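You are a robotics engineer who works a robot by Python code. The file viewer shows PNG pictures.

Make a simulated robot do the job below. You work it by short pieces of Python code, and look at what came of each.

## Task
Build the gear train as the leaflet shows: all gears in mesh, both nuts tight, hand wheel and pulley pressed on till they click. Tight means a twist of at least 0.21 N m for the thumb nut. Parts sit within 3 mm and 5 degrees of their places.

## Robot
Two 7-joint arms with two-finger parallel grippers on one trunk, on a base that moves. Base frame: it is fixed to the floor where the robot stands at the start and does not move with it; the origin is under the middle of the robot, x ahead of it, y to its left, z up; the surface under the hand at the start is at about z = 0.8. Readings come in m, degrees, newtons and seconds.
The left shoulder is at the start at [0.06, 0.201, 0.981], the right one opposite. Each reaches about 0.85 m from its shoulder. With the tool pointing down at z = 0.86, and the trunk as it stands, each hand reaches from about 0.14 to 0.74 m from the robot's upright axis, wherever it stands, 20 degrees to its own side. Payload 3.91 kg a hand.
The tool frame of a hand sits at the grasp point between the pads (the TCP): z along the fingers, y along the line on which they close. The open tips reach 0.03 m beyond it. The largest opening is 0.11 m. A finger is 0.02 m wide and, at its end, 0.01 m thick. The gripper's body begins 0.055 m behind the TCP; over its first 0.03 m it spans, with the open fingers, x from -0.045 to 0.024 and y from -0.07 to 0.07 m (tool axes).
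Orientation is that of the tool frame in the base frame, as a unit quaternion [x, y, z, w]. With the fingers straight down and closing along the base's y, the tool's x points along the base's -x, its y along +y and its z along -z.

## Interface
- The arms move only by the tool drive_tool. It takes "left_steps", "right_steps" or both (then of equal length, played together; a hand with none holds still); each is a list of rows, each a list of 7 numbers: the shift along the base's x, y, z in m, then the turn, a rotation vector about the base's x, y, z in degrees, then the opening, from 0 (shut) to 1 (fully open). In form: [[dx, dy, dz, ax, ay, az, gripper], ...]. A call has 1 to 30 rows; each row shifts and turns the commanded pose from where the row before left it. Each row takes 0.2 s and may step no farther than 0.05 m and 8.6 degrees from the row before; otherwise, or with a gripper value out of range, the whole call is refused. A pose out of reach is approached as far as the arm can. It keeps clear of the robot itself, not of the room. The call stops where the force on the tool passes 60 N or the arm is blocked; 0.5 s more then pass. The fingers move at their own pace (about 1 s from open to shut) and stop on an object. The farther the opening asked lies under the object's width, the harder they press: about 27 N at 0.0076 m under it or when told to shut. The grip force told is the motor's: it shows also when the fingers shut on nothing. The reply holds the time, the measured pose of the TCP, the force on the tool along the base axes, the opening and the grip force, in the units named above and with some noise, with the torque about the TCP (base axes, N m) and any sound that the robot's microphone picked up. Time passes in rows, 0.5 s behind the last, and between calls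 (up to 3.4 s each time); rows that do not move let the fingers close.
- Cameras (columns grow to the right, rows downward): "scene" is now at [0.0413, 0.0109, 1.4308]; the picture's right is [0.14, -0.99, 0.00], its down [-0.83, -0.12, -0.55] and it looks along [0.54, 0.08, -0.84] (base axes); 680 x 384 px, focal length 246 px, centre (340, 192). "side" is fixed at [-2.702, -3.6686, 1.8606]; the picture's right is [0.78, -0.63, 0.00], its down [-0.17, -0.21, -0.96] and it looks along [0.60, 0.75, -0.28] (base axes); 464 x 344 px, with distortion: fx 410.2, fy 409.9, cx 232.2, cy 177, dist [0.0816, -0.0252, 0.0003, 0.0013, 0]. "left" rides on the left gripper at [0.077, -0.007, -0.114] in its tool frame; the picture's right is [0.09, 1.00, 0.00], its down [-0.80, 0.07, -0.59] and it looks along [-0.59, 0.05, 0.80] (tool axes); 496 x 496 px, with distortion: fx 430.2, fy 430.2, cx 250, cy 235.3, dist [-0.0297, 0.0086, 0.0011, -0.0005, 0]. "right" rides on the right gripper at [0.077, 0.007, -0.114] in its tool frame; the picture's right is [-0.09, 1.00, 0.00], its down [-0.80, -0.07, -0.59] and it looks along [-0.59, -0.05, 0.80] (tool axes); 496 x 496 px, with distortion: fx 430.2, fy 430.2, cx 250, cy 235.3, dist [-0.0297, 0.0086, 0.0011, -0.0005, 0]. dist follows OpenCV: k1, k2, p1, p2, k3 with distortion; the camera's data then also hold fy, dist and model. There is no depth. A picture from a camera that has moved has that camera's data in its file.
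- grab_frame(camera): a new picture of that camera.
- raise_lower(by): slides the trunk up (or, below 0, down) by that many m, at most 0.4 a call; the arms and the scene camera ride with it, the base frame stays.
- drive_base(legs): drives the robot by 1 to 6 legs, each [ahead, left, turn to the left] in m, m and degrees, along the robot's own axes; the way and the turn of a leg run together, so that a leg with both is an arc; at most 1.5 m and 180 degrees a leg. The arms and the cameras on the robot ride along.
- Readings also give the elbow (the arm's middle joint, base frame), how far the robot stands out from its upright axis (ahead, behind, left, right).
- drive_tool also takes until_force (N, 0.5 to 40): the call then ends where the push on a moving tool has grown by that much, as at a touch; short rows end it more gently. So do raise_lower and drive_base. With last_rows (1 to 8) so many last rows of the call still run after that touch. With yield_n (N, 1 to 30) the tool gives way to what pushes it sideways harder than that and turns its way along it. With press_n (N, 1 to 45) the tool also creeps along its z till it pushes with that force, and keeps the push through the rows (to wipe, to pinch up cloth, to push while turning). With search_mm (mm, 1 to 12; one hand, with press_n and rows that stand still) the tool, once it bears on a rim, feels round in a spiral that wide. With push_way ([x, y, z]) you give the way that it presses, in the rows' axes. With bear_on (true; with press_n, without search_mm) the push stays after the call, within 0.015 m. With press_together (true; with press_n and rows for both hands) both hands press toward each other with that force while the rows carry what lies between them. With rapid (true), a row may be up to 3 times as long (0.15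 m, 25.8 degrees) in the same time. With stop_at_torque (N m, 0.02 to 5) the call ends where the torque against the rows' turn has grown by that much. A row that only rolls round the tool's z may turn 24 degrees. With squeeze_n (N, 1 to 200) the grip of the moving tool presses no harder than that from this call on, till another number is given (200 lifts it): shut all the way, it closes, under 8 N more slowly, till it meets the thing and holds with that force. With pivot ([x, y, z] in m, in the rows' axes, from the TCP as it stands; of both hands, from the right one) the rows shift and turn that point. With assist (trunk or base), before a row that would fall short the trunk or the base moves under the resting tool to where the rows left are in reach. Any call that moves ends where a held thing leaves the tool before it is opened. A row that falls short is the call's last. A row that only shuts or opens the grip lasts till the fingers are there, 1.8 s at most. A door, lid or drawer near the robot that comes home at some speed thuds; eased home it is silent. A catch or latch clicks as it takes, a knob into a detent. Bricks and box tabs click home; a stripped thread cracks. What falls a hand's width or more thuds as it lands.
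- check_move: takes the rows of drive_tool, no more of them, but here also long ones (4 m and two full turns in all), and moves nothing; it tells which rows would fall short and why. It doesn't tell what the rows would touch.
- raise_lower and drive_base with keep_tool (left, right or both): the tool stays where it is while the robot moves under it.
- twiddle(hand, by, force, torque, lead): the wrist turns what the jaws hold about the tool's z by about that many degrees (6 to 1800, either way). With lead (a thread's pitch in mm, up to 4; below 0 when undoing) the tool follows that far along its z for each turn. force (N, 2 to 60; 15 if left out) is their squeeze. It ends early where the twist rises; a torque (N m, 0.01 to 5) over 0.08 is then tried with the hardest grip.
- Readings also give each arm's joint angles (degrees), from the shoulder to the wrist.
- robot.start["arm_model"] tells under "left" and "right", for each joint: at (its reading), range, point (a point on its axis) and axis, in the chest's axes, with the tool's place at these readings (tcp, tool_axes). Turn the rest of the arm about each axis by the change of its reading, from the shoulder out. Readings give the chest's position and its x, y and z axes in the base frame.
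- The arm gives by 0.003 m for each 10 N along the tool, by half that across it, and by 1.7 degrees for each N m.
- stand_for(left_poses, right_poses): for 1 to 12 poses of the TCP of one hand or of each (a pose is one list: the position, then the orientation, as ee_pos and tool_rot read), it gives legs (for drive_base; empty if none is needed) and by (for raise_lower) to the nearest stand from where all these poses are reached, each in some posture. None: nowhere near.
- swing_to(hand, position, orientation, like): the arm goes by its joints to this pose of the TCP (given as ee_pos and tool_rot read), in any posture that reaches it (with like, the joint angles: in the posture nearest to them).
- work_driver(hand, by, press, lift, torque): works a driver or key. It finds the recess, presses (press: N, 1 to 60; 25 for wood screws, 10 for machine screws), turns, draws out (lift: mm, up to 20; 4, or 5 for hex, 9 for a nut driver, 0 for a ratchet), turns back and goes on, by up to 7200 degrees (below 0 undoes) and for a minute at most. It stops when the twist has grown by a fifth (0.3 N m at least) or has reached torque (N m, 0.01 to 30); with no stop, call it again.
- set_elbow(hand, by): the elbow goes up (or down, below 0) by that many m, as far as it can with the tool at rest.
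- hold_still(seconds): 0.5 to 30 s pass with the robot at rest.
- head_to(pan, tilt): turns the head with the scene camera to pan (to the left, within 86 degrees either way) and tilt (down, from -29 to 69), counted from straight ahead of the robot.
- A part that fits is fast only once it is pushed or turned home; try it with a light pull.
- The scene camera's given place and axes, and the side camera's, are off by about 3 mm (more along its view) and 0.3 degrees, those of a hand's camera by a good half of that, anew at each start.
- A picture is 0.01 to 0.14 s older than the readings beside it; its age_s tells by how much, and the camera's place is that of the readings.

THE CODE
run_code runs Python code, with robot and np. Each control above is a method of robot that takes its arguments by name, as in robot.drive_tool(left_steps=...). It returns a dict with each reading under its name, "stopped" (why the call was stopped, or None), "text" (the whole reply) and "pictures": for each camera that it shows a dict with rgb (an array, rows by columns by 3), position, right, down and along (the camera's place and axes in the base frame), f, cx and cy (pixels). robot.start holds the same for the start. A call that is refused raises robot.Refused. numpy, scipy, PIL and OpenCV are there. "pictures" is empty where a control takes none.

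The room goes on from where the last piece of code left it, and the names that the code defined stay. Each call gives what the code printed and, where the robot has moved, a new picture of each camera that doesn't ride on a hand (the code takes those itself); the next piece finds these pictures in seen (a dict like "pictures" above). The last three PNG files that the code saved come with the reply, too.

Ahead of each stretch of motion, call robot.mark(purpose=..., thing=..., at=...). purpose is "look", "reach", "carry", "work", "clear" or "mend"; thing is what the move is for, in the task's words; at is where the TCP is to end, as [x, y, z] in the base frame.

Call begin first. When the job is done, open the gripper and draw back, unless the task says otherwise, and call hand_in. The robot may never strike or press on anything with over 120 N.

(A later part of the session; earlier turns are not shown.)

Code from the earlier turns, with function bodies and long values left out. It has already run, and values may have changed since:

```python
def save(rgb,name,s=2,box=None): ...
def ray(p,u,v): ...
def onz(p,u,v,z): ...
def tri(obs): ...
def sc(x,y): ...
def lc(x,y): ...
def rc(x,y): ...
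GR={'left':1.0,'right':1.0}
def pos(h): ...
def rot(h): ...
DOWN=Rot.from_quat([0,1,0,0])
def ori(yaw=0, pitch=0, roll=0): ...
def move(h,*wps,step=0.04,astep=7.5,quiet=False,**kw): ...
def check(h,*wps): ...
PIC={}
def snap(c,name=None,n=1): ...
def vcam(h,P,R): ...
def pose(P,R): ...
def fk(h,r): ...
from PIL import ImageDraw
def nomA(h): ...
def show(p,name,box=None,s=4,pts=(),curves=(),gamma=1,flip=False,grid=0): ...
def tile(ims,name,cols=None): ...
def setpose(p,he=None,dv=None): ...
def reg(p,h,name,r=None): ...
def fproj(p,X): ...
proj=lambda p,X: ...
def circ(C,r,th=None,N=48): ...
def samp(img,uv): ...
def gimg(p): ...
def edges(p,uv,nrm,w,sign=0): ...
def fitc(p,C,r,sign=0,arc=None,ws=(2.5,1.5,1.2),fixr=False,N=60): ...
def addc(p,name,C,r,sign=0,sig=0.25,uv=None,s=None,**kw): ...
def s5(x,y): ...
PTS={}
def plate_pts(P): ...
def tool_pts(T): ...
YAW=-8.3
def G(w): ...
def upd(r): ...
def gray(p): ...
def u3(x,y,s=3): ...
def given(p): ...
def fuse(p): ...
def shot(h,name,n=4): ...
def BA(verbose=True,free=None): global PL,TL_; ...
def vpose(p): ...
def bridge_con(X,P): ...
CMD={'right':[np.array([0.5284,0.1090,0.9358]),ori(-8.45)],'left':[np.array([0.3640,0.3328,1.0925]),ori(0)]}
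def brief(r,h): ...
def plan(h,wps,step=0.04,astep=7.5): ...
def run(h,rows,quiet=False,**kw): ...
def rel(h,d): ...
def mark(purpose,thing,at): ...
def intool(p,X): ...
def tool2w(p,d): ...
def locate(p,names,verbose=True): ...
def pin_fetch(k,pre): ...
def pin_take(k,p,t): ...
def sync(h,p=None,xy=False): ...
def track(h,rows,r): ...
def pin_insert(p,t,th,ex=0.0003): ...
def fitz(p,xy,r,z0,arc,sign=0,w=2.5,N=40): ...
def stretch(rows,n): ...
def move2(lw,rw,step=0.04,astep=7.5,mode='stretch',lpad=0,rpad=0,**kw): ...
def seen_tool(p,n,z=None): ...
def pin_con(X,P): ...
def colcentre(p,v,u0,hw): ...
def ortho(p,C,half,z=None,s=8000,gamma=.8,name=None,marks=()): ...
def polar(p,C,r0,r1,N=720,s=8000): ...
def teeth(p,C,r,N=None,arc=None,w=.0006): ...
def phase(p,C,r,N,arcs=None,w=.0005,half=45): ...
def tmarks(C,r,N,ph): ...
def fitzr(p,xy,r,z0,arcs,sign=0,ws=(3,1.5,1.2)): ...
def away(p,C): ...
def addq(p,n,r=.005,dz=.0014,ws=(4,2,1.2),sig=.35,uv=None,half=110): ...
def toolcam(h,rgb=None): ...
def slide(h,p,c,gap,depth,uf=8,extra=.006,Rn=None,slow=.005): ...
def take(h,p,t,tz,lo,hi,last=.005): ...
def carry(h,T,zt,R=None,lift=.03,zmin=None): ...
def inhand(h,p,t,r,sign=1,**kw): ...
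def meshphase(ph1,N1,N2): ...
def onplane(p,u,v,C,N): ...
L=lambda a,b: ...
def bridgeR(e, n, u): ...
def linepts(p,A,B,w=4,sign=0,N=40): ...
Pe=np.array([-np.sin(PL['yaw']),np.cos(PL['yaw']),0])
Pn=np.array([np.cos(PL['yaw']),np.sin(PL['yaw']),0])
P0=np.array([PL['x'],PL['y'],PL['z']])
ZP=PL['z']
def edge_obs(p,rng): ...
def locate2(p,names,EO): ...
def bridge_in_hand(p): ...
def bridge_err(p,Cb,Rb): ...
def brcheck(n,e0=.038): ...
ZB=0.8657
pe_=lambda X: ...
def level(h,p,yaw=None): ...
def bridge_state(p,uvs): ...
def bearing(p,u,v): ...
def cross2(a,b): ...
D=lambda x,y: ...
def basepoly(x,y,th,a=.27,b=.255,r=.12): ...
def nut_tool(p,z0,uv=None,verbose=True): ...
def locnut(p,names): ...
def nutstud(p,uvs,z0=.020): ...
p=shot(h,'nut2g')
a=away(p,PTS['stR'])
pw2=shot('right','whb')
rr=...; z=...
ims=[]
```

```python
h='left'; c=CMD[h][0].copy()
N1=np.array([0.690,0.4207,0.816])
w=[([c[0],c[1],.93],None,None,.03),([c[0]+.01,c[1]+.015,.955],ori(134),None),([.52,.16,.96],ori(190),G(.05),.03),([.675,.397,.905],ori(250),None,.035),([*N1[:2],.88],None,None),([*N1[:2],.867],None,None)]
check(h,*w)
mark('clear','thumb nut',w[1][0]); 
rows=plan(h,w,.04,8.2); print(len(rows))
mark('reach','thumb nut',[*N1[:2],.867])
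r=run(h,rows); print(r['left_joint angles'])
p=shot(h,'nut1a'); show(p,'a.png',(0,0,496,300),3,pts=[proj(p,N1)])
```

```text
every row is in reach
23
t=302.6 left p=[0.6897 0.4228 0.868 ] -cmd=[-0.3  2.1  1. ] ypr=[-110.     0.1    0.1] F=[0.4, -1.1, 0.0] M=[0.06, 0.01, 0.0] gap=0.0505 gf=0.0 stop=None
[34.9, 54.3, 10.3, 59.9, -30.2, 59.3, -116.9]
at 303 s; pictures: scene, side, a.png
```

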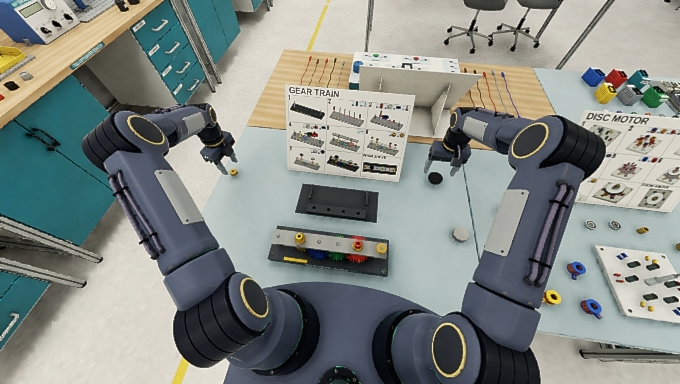

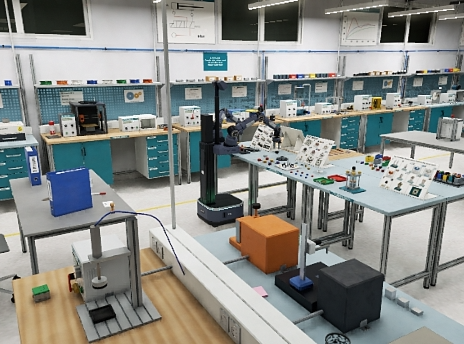

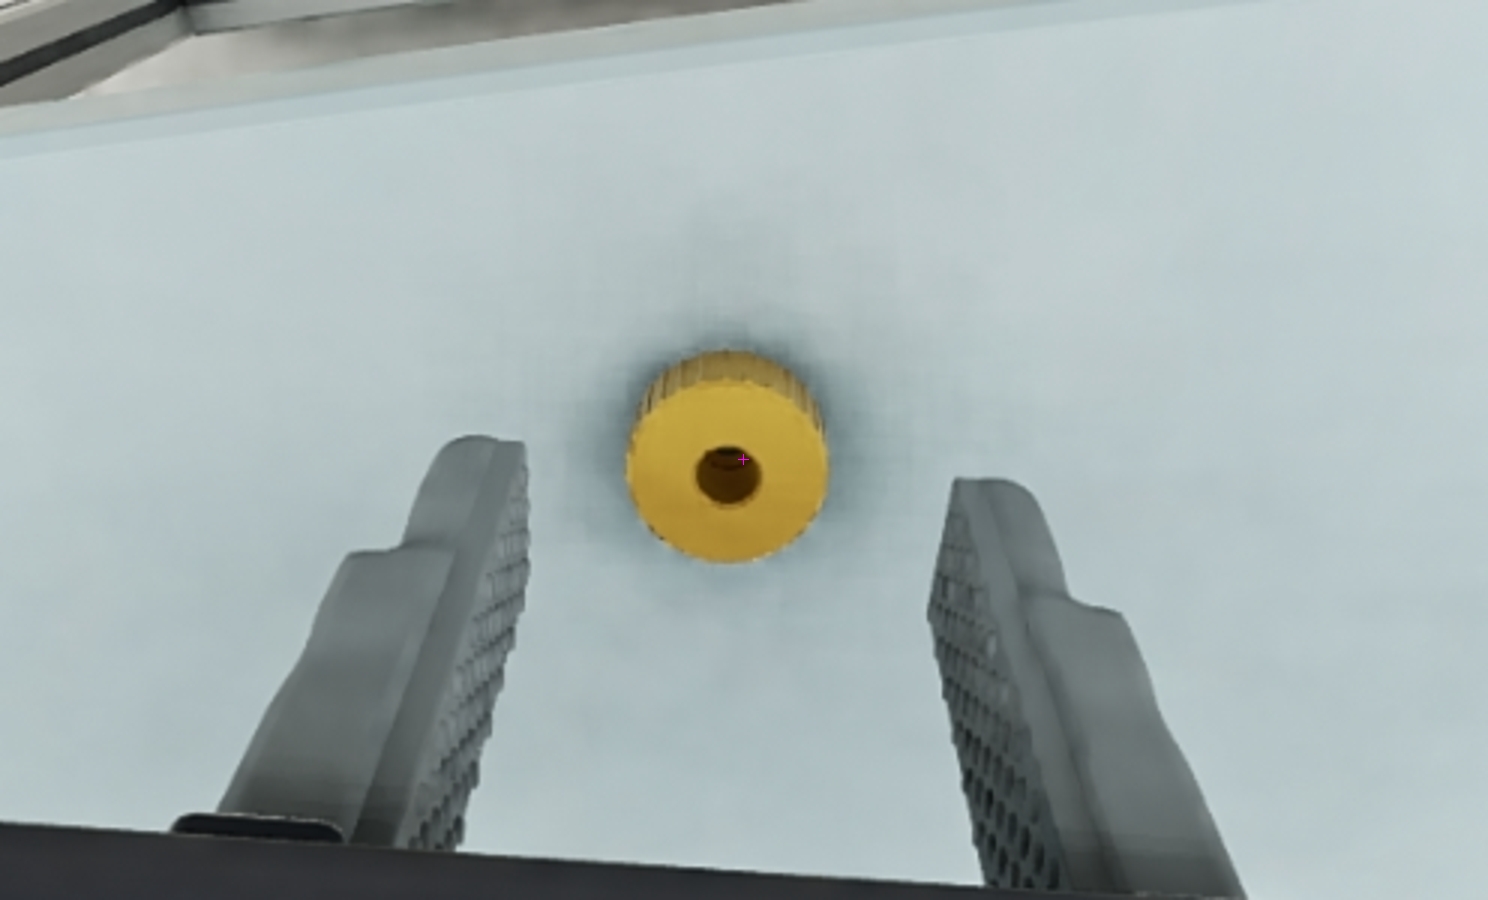

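```python
T,Ci,im=nut_tool(p,0.051,u3(728,473)); im.save('a.png')
print(vpose(p)[0],vpose(p)[0]+tool2w(p,T))
print('earlier nut:'); pp=PIC['nut2a']; print(vpose(pp)[0])
q=toolcam('left',p['rgb'])
for z in (.049,.051,.053):
    C,rr,e,E=fitc(q,onz(q,*u3(728,473),z),.0047,1,ws=(3,1.5,1.2)); print(z,C.round(5),rr)
```

```text
nut [-0.0032 -0.001   0.051 ] 0.00437 [-0.0031 -0.0011  0.051 ] 0.01403 0.19 -> [-0.0029 -0.0011  0.0506]
[0.6894 0.4222 0.8682] [0.6874 0.4199 0.8176]
earlier nut:
[0.7597 0.2864 0.8668]
0.049 [-0.0022 -0.0011  0.049 ] 0.004318777509480053
0.051 [-0.0032 -0.001   0.051 ] 0.004371906573076643
0.053 [-0.0042 -0.001   0.053 ] 0.004425035664288071
at 303 s; pictures: a.png
```

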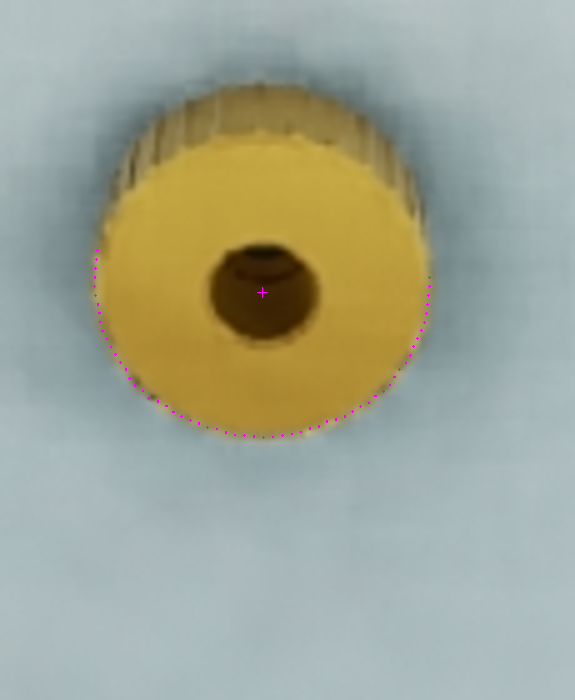

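```python
T=np.array([-.0031,-.0011,.051]); sync(h,p,True)
mark('reach','thumb nut',rel(h,tool2w(p,T-[0,0,.02])))
r=take(h,p,T,.020,.024,.030)
p=shot(h,'nut1b'); T,Ci,im=nut_tool(p,0.020,u3(736,570))
assert abs(T[0])<.002
tgt=np.array([*PTS['stL'][:2],.929]); c=CMD[h][0].copy()
mark('carry','thumb nut',tgt)
w=[(rel(h,[0,0,.012]),None,None),([c[0]-.005,c[1]-.004,.875],None,None,.03),([c[0]-.04,c[1]-.03,.925],ori(-92),None),([tgt[0]+.02,tgt[1]+.015,.95],ori(-12),None,.035),([tgt[0],tgt[1],.94],ori(YAW),None),(tgt,None,None,.006)]
r=move(h,*w,astep=8.2); print(r['left_joint angles'],[l for l in r['text'].split('\n') if 'allow' in l])
p=shot(h,'nut1c'); show(p,'a.png',(0,0,496,320),3,pts=[proj(p,PTS[k]) for k in ['sNL','sFL','ytop','q2','k1','k2']])
```

```text
t=303.5 left p=[0.6871 0.4194 0.8363] -cmd=[-0.2 -0.2 -0.9] ypr=[-110.    0.    0.] F=[-2.3, -0.2, -0.3] M=[0.0, -0.01, -0.01] gap=0.0505 gf=0.1 stop=None
t=304.4 left p=[0.6872 0.4197 0.8364] -cmd=[-0.1  0.1 -0.8] ypr=[-110.1   -0.1   -0.1] F=[0.23, -0.19, 0.07] M=[0.0, -0.01, 0.0] gap=0.0271 gf=27.7 stop=None
nut [0.001 0.    0.02 ] 0.00433 [ 0.0013 -0.0001  0.02  ] 0.01406 0.31 -> [ 0.0016 -0.0001  0.0194]
t=309.2 left p=[0.4068 0.204  0.9281] -cmd=[ 1.5  1.8 -0.9] ypr=[-8.3  0.1 -0.1] F=[-1.3, -0.4, -0.7] M=[0.02, -0.02, -0.01] gap=0.0271 gf=26.4 stop=None
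[-10.7, 18.5, -16.0, 136.5, -33.2, 28.2, 25.7] ["left joints allow a turn about the tool's z of: [220.0, -240.0]"]
at 309 s; pictures: scene, side, a.png
```

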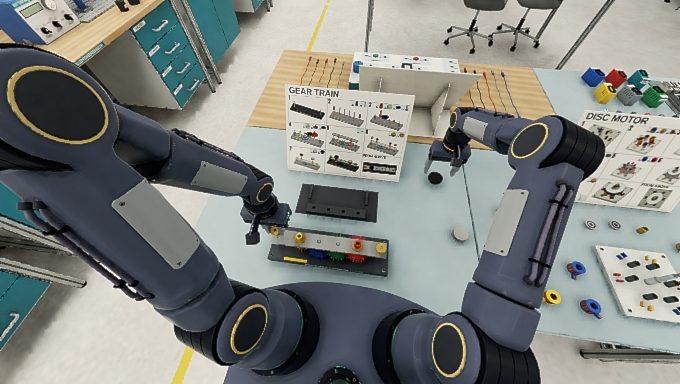

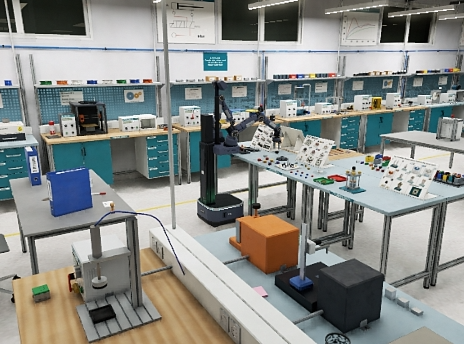

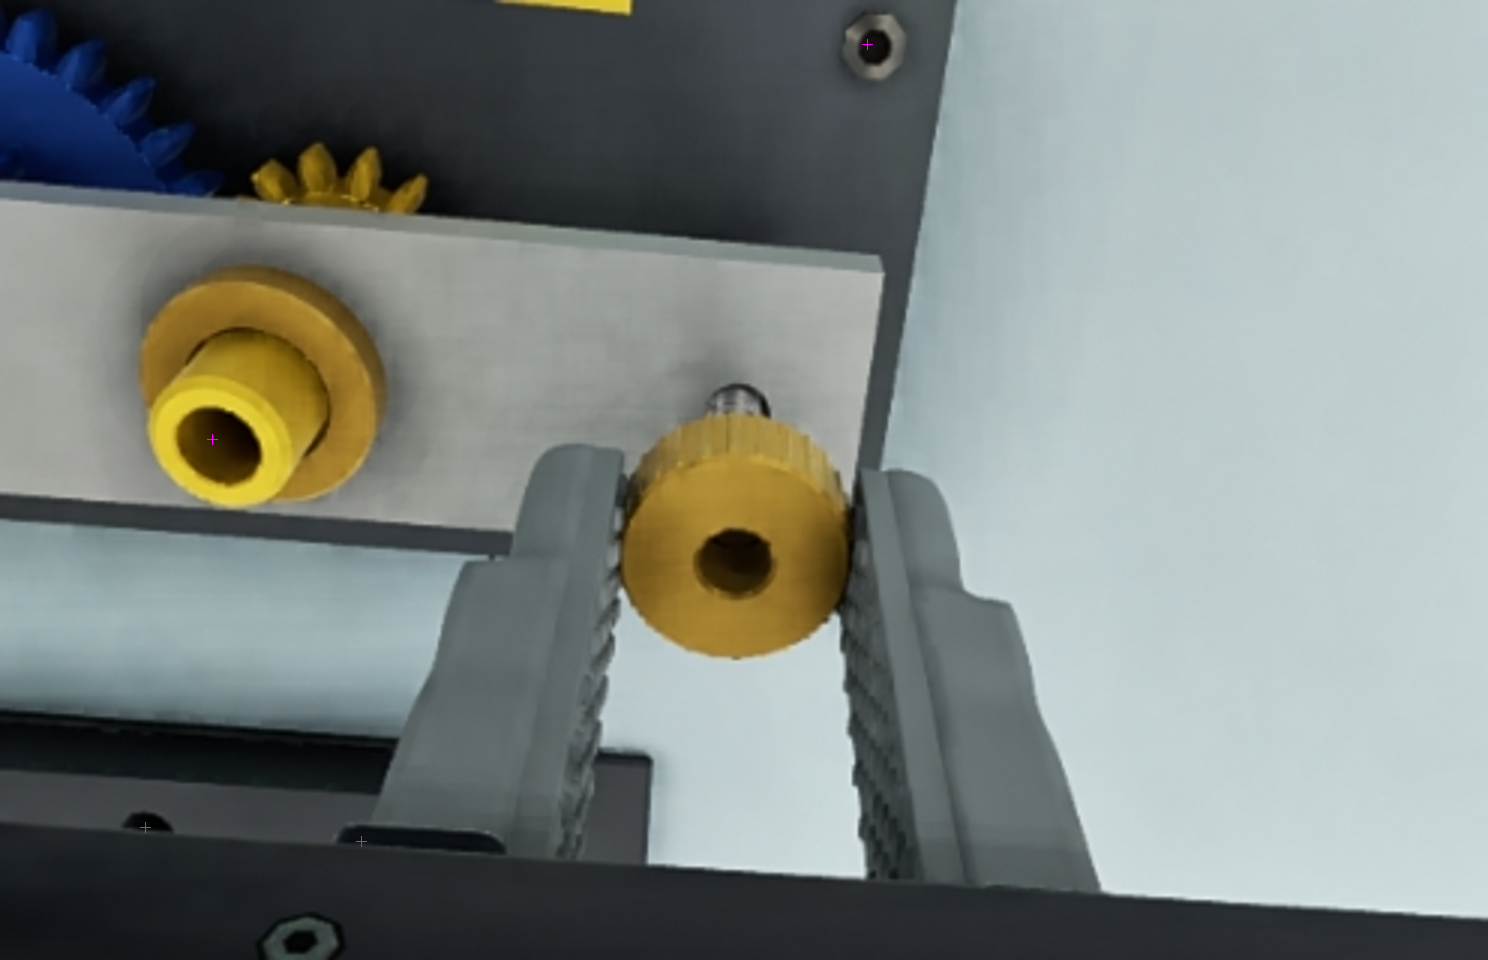

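```python
ims=[addc(p,'sNL',PTS['sNL'],.0023,1,uv=u3(874,46))]
a=away(p,PTS['k2']); ims.append(addc(p,'k2',PTS['k2'],.0055,1,arc=(a+120,a+240),fixr=True,sig=.5))
E1=linepts(p,P0+.0550*Pn+.005*Pe,P0+.0550*Pn+.10*Pe,2)
print(np.array([pe_(onz(p,*u,ZP))[0] for u in E1]).round(1))
locate2(p,['sNL','k2'],[(1,E1)])
T,Ci,im=nut_tool(p,0.020,u3(736,562))
St=intool(p,PTS['stL']); print('stud',St,'nut',T,vpose(p)[0],(vpose(p)[1]*DOWN.inv()).as_euler('ZYX',degrees=True))
ims.append(addc(p,'ytop',PTS['ytop'],.0052,1,uv=u3(219,445)))
show(p,'c.png',(215,115,280,160),16,gamma=.8,grid=5,curves=[fproj(p,circ([*PTS['stL'][:2],ZB],.004))])
tile(ims,'b.png')
```

```text
nut1c sNL C=[0.3657 0.2273 0.8218] d=4.92 rms=0.07
nut1c k2 C=[0.5214 0.0594 0.8196] d=11.00 rms=0.11
[55.8 55.8 55.7 55.7 55.6 55.7 55.6 55.7 55.6 55.5 55.7 55.6 55.6 55.7 55.6 55.6 55.6 55.5 55.6 55.5 55.6 55.5 55.4 55.6 55.5 55.5 55.7 55.5 55.6 55.6 55.4
 55.5 55.4 55.5 55.4 55.3]
loc nut1c dv [-0.3 -1.  -0.9] [ 0.03  0.01 -0.05] res [[-0.0, 0.0], [0.1, 0.1]] true-cmd [ 1.7  0.6 -0.7] cost 2.0
nut [ 0.0009 -0.      0.02  ] 0.00432 [ 0.0011 -0.      0.02  ] 0.01398 0.26 -> [ 0.001  -0.      0.0202]
stud [ 0.0015 -0.0008  0.0433] nut [ 0.001  -0.      0.0202] [0.4069 0.2028 0.9283] [-8.3188  0.139  -0.0165]
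nut1c ytop C=[0.3959 0.1371 0.8896] d=10.57 rms=0.13
at 309 s; pictures: c.png, b.png
```

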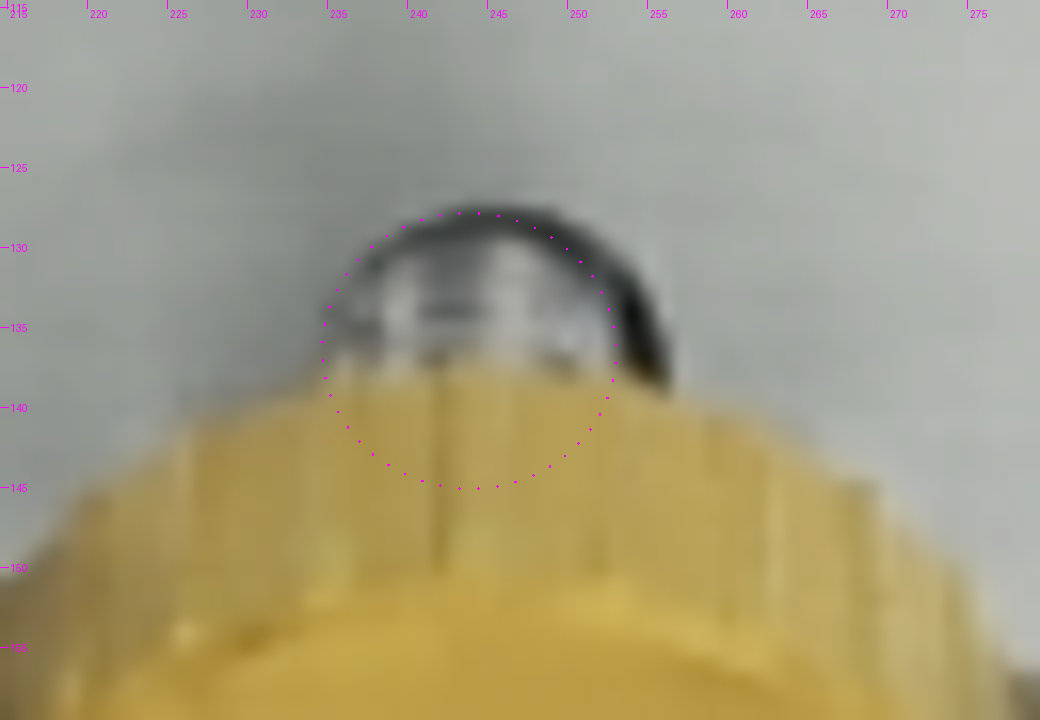

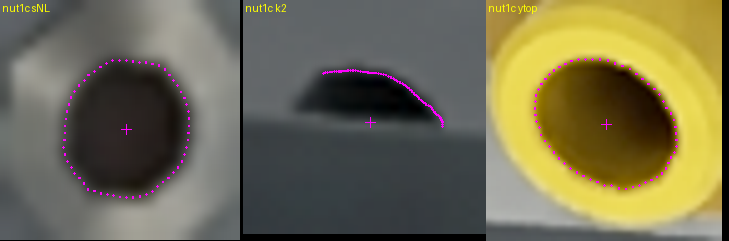

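```python
d=tool2w(p,[.0002,-.0008,0]); sync(h,p)
mark('carry','thumb nut',rel(h,d+[0,0,-.018]))
z0=CMD[h][0][2]
r=move(h,(rel(h,d+[0,0,-.004]),None,None,.004),(rel(h,d+[0,0,-.026]),None,None,.002),until_force=5)
print('travel',z0-CMD[h][0][2])
p=shot(h,'nut1d'); show(p,'a.png',(0,0,496,300),2.5)
T,Ci,im2=nut_tool(p,0.020,u3(736,562))
addc(p,'sNL',PTS['sNL'],.0023,1,ws=(5,2,1.2)); locate(p,['sNL']); print(intool(p,PTS['stL']))
```

```text
t=312.0 left p=[0.4053 0.2032 0.909 ] -cmd=[0.4 1.7 0. ] ypr=[-8.3  0.1 -0.1] F=[-0.3, 0.9, -0.6] M=[0.02, 0.0, 0.03] gap=0.0271 gf=26.5 stop=stopped in row 12 (left hand): the force on the tool changed by as much as was asked; the commanded pose now lies on the row's line, as far along as the tool got
   > stopped in row 12 (left hand): the force on the tool changed by as much as was asked; the commanded pose now lies on the row's line, as far along as the tool got
travel 0.01929928399980596
nut [ 0.0011 -0.0001  0.02  ] 0.00439 [ 0.0012 -0.0001  0.02  ] 0.01398 0.34 -> [ 0.001  -0.0001  0.0202]
nut1d sNL C=[0.3655 0.2263 0.8218] d=4.89 rms=0.07
loc nut1d dv [-0.2 -0.  -0. ] [-0.  0.  0.] res [[-0.0, -0.0]] true-cmd [0.9 0.8 0.1]
[ 0.0005 -0.0001  0.0241]
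at 312 s; pictures: scene, side, a.png
```

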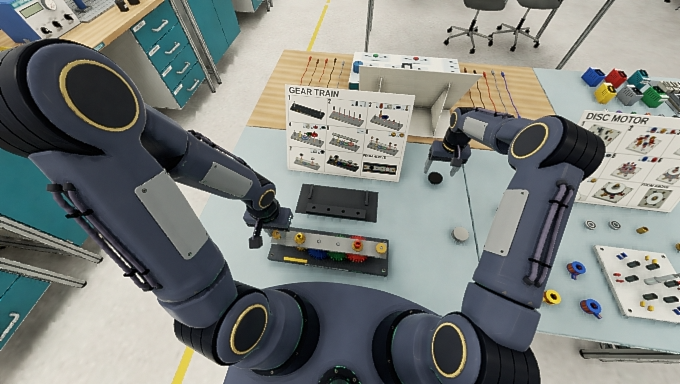

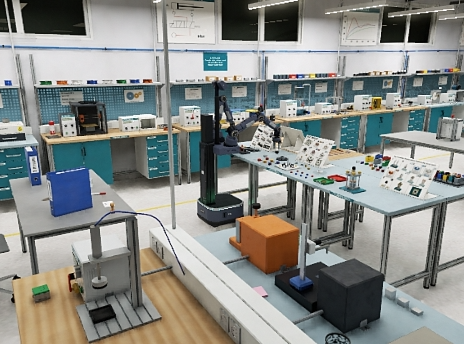

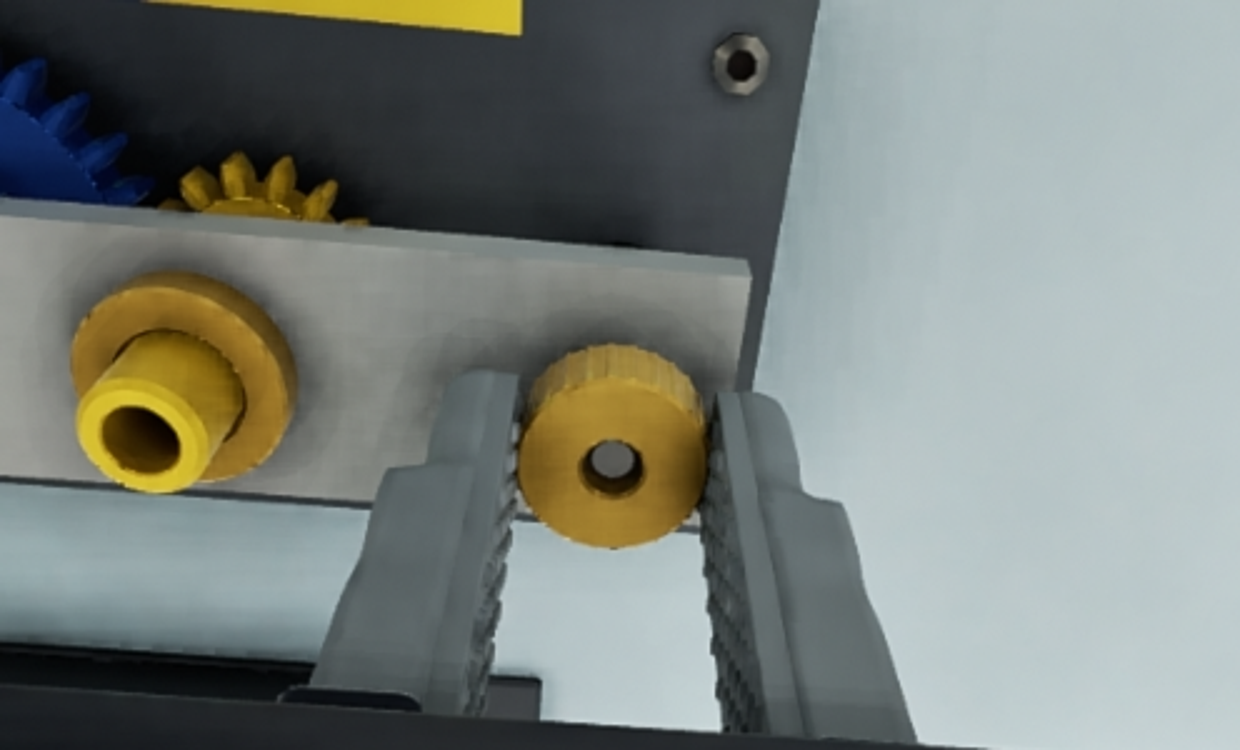

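```python
mark('work','thumb nut',rel(h,[0,0,-.006]))
ax=CMD[h][1].apply([0,0,1]); zA=pos(h)[2]; pv=tool2w(p,[.0008,0,0])
def stroke(n,deg):
    rows=[[0,0,0,0,0,0,0]]*2+[[0,0,0,*(ax*deg).tolist(),0]]*n
    return upd(robot.drive_tool(left_steps=[[float(x) for x in w] for w in rows],press_n=4,stop_at_torque=0.2,pivot=[float(x) for x in pv]))
try: r=stroke(9,22)
except robot.Refused as e:
    print('refused',e); r=stroke(23,8.5)
CMD[h]=[pos(h),rot(h)]; brief(r,h); print(r['left_joint angles'],'dz',zA-pos(h)[2])
p=shot(h,'nut1e'); show(p,'a.png',(0,0,496,300),2.5)
T,Ci,im2=nut_tool(p,0.020,u3(736,562)); nutstud(p,u3(736,555))
```

```text
t=314.9 left p=[0.403  0.2016 0.9089] -cmd=[0. 0. 0.] ypr=[153.5   0.3  -0.2] F=[1.0, 0.8, 1.4] M=[-0.04, -0.05, 0.04] gap=0.0271 gf=27.3 stop=None
[24.9, 23.5, 22.1, 137.7, -60.2, 33.5, -147.6] dz 9.999999999998899e-05
nut [ 0.0011 -0.0001  0.02  ] 0.00437 [ 0.0012 -0.0001  0.02  ] 0.01399 0.32 -> [ 0.0011 -0.0001  0.0201]
outer [ 0.0012 -0.0001  0.02  ] 0.01399 stud [ 0.0019 -0.0001  0.02  ] 0.00299 dx mm 0.72 -> stud above nut top mm -1.25
at 315 s; pictures: scene, side, a.png
```

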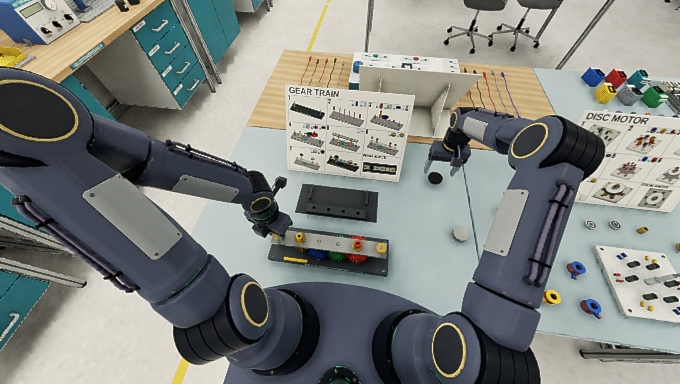

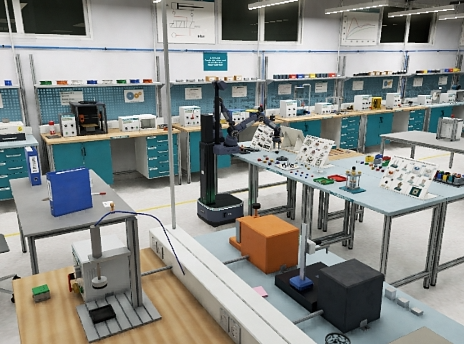

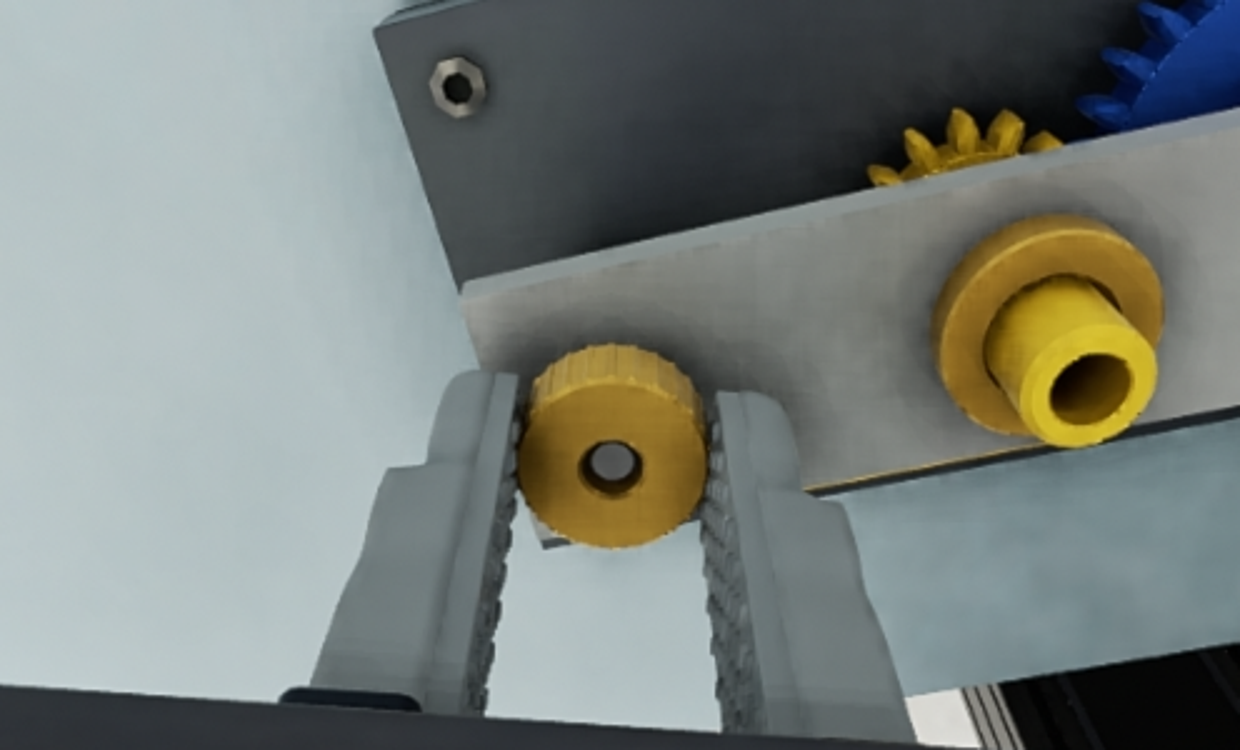

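```python
addc(p,'sFL',PTS['sFL'],.0023,1,uv=(457/2.5,88/2.5)); locate(p,['sFL']); print(intool(p,PTS['stL']),vpose(p)[0])
d=tool2w(p,[.0011,0,0]); ax=CMD[h][1].apply([0,0,1])
rows=[[0,0,0,0,0,0,G(.038)],[d[0],d[1],0,0,0,0,G(.038)]]+[[0,0,0,*(-ax*22).tolist(),G(.038)]]*6
r=run(h,[[float(x) for x in w] for w in rows]); print(r['left_joint angles'])
r=upd(robot.twiddle(hand='left',by=1800,force=15,torque=0.3,lead=1.25)); CMD[h]=[pos(h),rot(h)]; brief(r,h); print(r['left_joint angles'])
GR[h]=G(r['left_finger_gap'])
p=shot(h,'nut1f'); show(p,'a.png',(0,0,496,300),3)
nutstud(p,u3(736,575)).save('b.png')
```

```text
nut1e sFL C=[0.4489 0.2135 0.8218] d=4.91 rms=0.09
loc nut1e dv [ 1.5  0.2 -0.1] [ 0.   -0.02 -0.  ] res [[-0.0, -0.1]] true-cmd [ 1.6  0.4 -0.5]
[ 0.0004 -0.0004  0.0235] [0.4046 0.202  0.9084]
t=317.3 left p=[0.4036 0.2018 0.9074] -cmd=[-0.4  0.7 -1.5] ypr=[-74.3  -0.2   0.3] F=[-0.9, -0.1, -0.7] M=[0.0, -0.01, 0.0] gap=0.0381 gf=0.0 stop=None
[1.8, 22.3, -3.6, 137.5, -47.4, 25.5, -26.8]
t=376.8 left p=[0.4049 0.2016 0.9062] -cmd=[0. 0. 0.] ypr=[145.1   0.1   0.7] F=[-0.06, 0.09, -0.42] M=[0.04, -0.01, 0.01] gap=0.0417 gf=0.0 stop=None
   > fingers rolled: 1040.0
   > strokes: 7
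[25.9, 24.1, 22.6, 137.1, -59.6, 33.6, -157.2]
outer [ 0.0014 -0.0001  0.02  ] 0.01388 stud [0.0003 0.     0.02  ] 0.00301 dx mm -1.04 -> stud above nut top mm 1.82
at 377 s; pictures: scene, side, a.png, b.png
```

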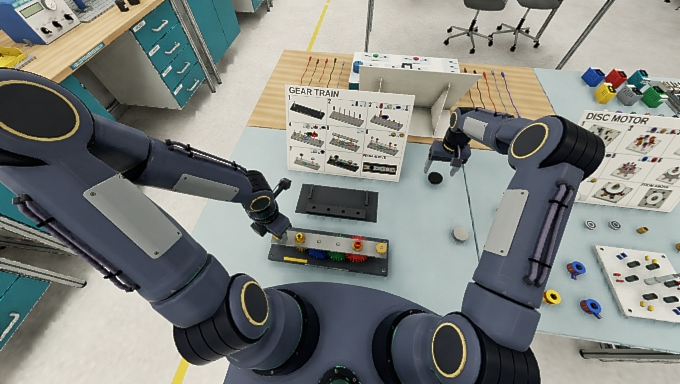

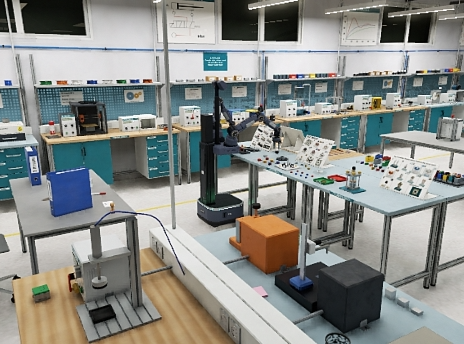

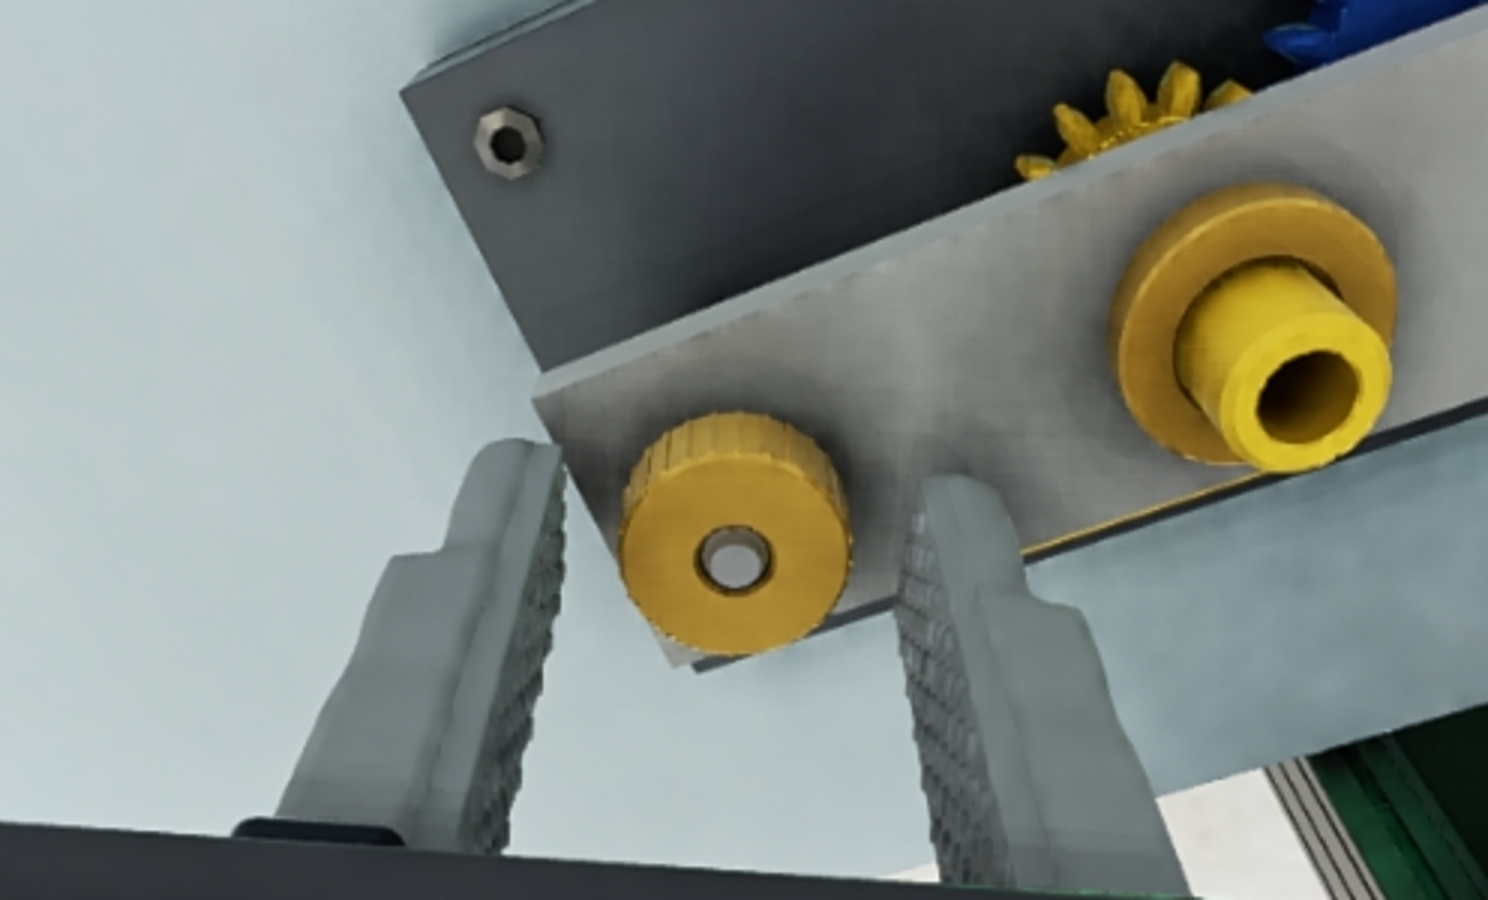

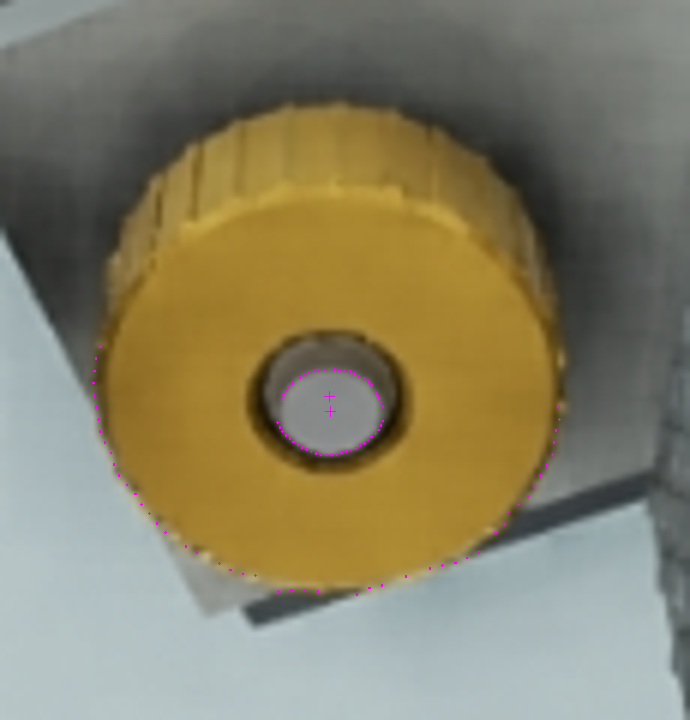

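```python
r=upd(robot.twiddle(hand='left',by=900,force=15,torque=0.3,lead=1.25)); CMD[h]=[pos(h),rot(h)]; brief(r,h); print(r['left_joint angles'])
GR[h]=G(r['left_finger_gap'])
p=shot(h,'nut1g'); show(p,'a.png',(0,0,496,300),3)
nutstud(p,u3(736,575)).save('b.png')
```

```text
t=441.0 left p=[0.4052 0.2042 0.9078] -cmd=[0. 0. 0.] ypr=[145.   -0.2   0.5] F=[-0.33, -0.83, 0.7] M=[-0.04, -0.01, 0.02] gap=0.0423 gf=0.0 stop=None
   > fingers rolled: 900.0
   > strokes: 6
[25.5, 23.7, 22.4, 136.8, -58.2, 34.1, -158.3]
outer [-0.0003  0.0001  0.02  ] 0.01397 stud [-0.0013  0.0004  0.02  ] 0.00324 dx mm -1.0 -> stud above nut top mm 1.74
at 441 s; pictures: scene, side, a.png, b.png
```

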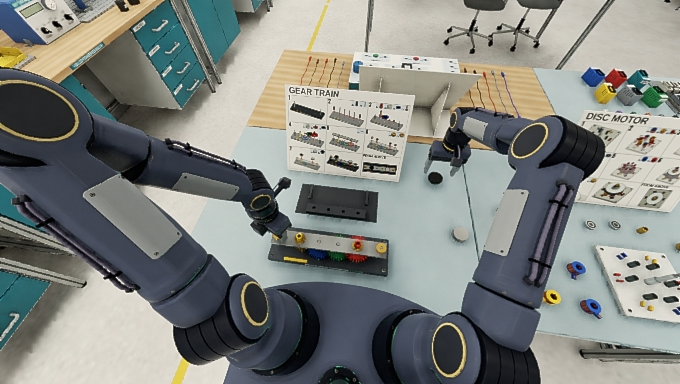

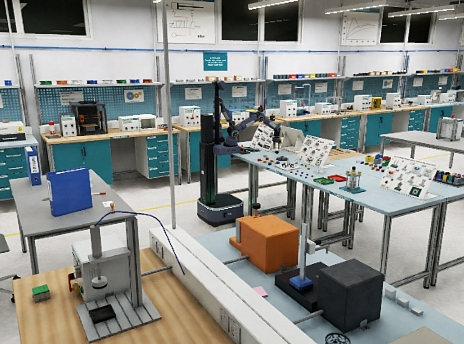

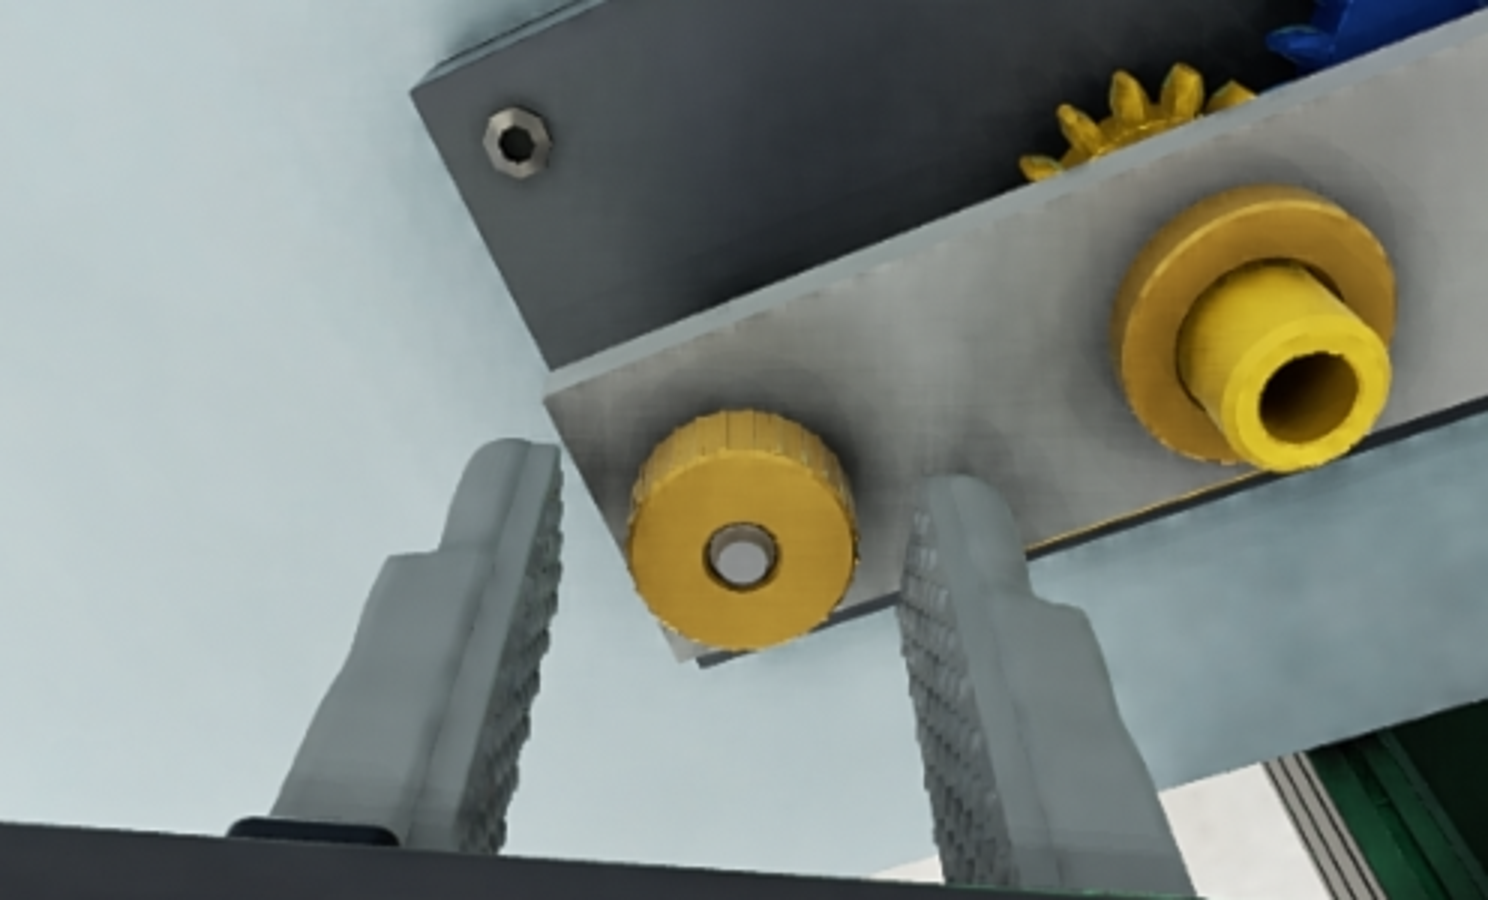

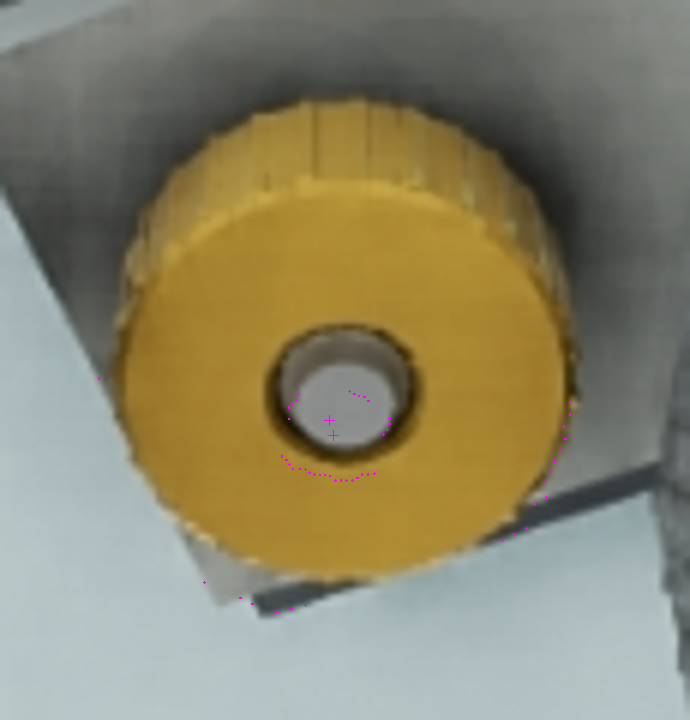

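```python
print(r['text'].split('head pan')[1])
def nutstud2(p,uvn,uvs,z0=.020):
    q=toolcam(p['hand'],p['rgb'])
    Cb,rb,e2,E=fitc(q,onz(q,*uvn,z0),.0049,1,ws=(1.5,1.2,1.2))
    Cs,rs,e3,E3=fitc(q,onz(q,*uvs,z0),.003,-1,ws=(1.5,1.2,1.2))
    print(p['name'],'bore',Cb.round(5),round(rb,5),'stud',Cs.round(5),round(rs,5),'stud above nut top mm',round(-(Cs-Cb)[0]*1e3/(.077/.134),2))
    c=proj(q,Cb); return show(q,None,(c[0]-18,c[1]-18,c[0]+18,c[1]+18),12,[c,proj(q,Cs)],[E,E3])
u6=lambda x,y:(190+(x+.5)/6-.5,120+(y+.5)/6-.5)
tile([nutstud2(PIC['nut2g'],u6(332,420),u6(332,433)),nutstud2(PIC['nut1f'],u6(329,400),u6(330,411)),nutstud2(PIC['nut1g'],u6(344,393),u6(345,406))],'a.png')
tile([show(PIC[k],None,(200,130,295,175),7,gamma=.8) for k in ['nut1f','nut1g']],'b.png')
```

```text
, tilt: [8.3, 56.7]
fingers rolled: 900.0
strokes: 6
nut2g bore [-0.0003  0.0002  0.02  ] 0.00491 stud [-0.0011  0.0003  0.02  ] 0.00306 stud above nut top mm 1.51
nut1f bore [ 0.001  -0.0001  0.02  ] 0.00485 stud [0.0003 0.     0.02  ] 0.00301 stud above nut top mm 1.22
nut1g bore [0.0016 0.0008 0.02  ] 0.00476 stud [0.0008 0.0009 0.02  ] 0.00293 stud above nut top mm 1.37
at 441 s; pictures: a.png, b.png
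```

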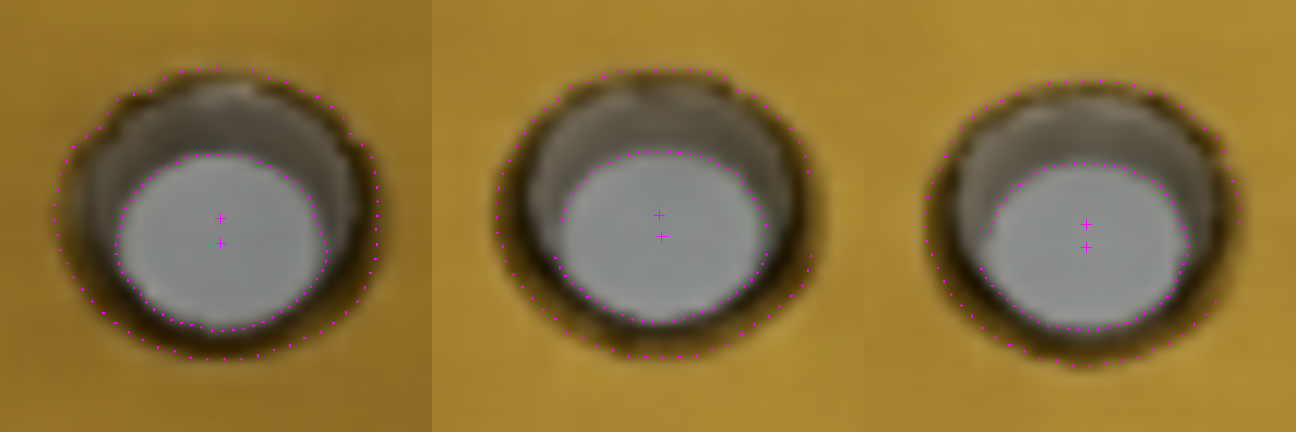

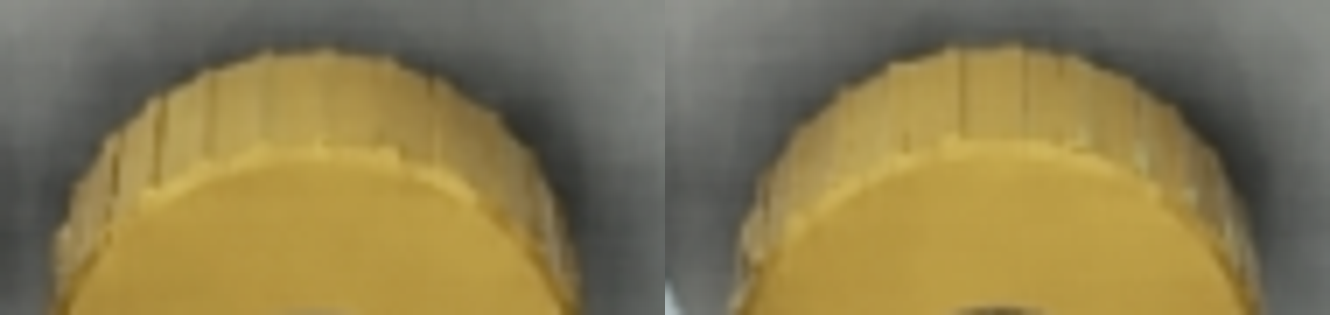

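```python
addc(p,'sFL',PTS['sFL'],.0023,1,uv=u3(517,143)); locate(p,['sFL']); print(intool(p,[*PTS['stL'][:2],.8836]))
Tn=np.array([-.0005,.001,.024]); d=tool2w(p,Tn-[0,0,.0195]); print(d)
Rl=level(h,p); y0=(Rl*DOWN.inv()).as_euler('ZYX',degrees=True)[0]
mark('mend','thumb nut',rel(h,d))
r=move(h,(rel(h,d),ori(y0+48),G(.038)),astep=8.2)
r=move(h,(None,None,0),squeeze_n=200)
r=upd(robot.hold_still(seconds=0.5)); brief(r,h)
p=shot(h,'nut1h'); show(p,'a.png',(0,0,496,300),2.5); nut_tool(p,.02,u3(736,570))
```

```text
nut1g sFL C=[0.4487 0.2148 0.8218] d=4.91 rms=0.09
loc nut1g dv [ 1.7 -1.1 -0.3] [-0.02 -0.02 -0.01] res [[0.0, -0.1]] true-cmd [ 1.2 -1.5  0.1]
[-0.0006  0.0008  0.0243]
[-0.001  -0.0006 -0.0045]
t=442.7 left p=[0.4043 0.2028 0.9041] -cmd=[ 0.1 -0.8  0.8] ypr=[-166.7    0.2    0. ] F=[-0.9, -0.2, -0.7] M=[0.01, -0.02, -0.01] gap=0.0385 gf=0.1 stop=None
t=443.4 left p=[0.4043 0.2028 0.9036] -cmd=[ 0.1 -0.8  0.3] ypr=[-166.6    0.2    0. ] F=[-0.1, -0.02, -0.14] M=[0.01, 0.05, -0.04] gap=0.0267 gf=26.6 stop=None
t=443.9 left p=[0.4042 0.2028 0.9036] -cmd=[ 0.  -0.8  0.3] ypr=[-166.6    0.2    0. ] F=[0.11, 0.09, 0.03] M=[-0.13, -0.01, 0.12] gap=0.0266 gf=26.5 stop=None
nut [-0.0003 -0.0001  0.02  ] 0.00464 [-0.0007  0.0001  0.02  ] 0.01398 0.31 -> [-0.0008  0.0001  0.0202]
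at 444 s; pictures: scene, side, a.png
```

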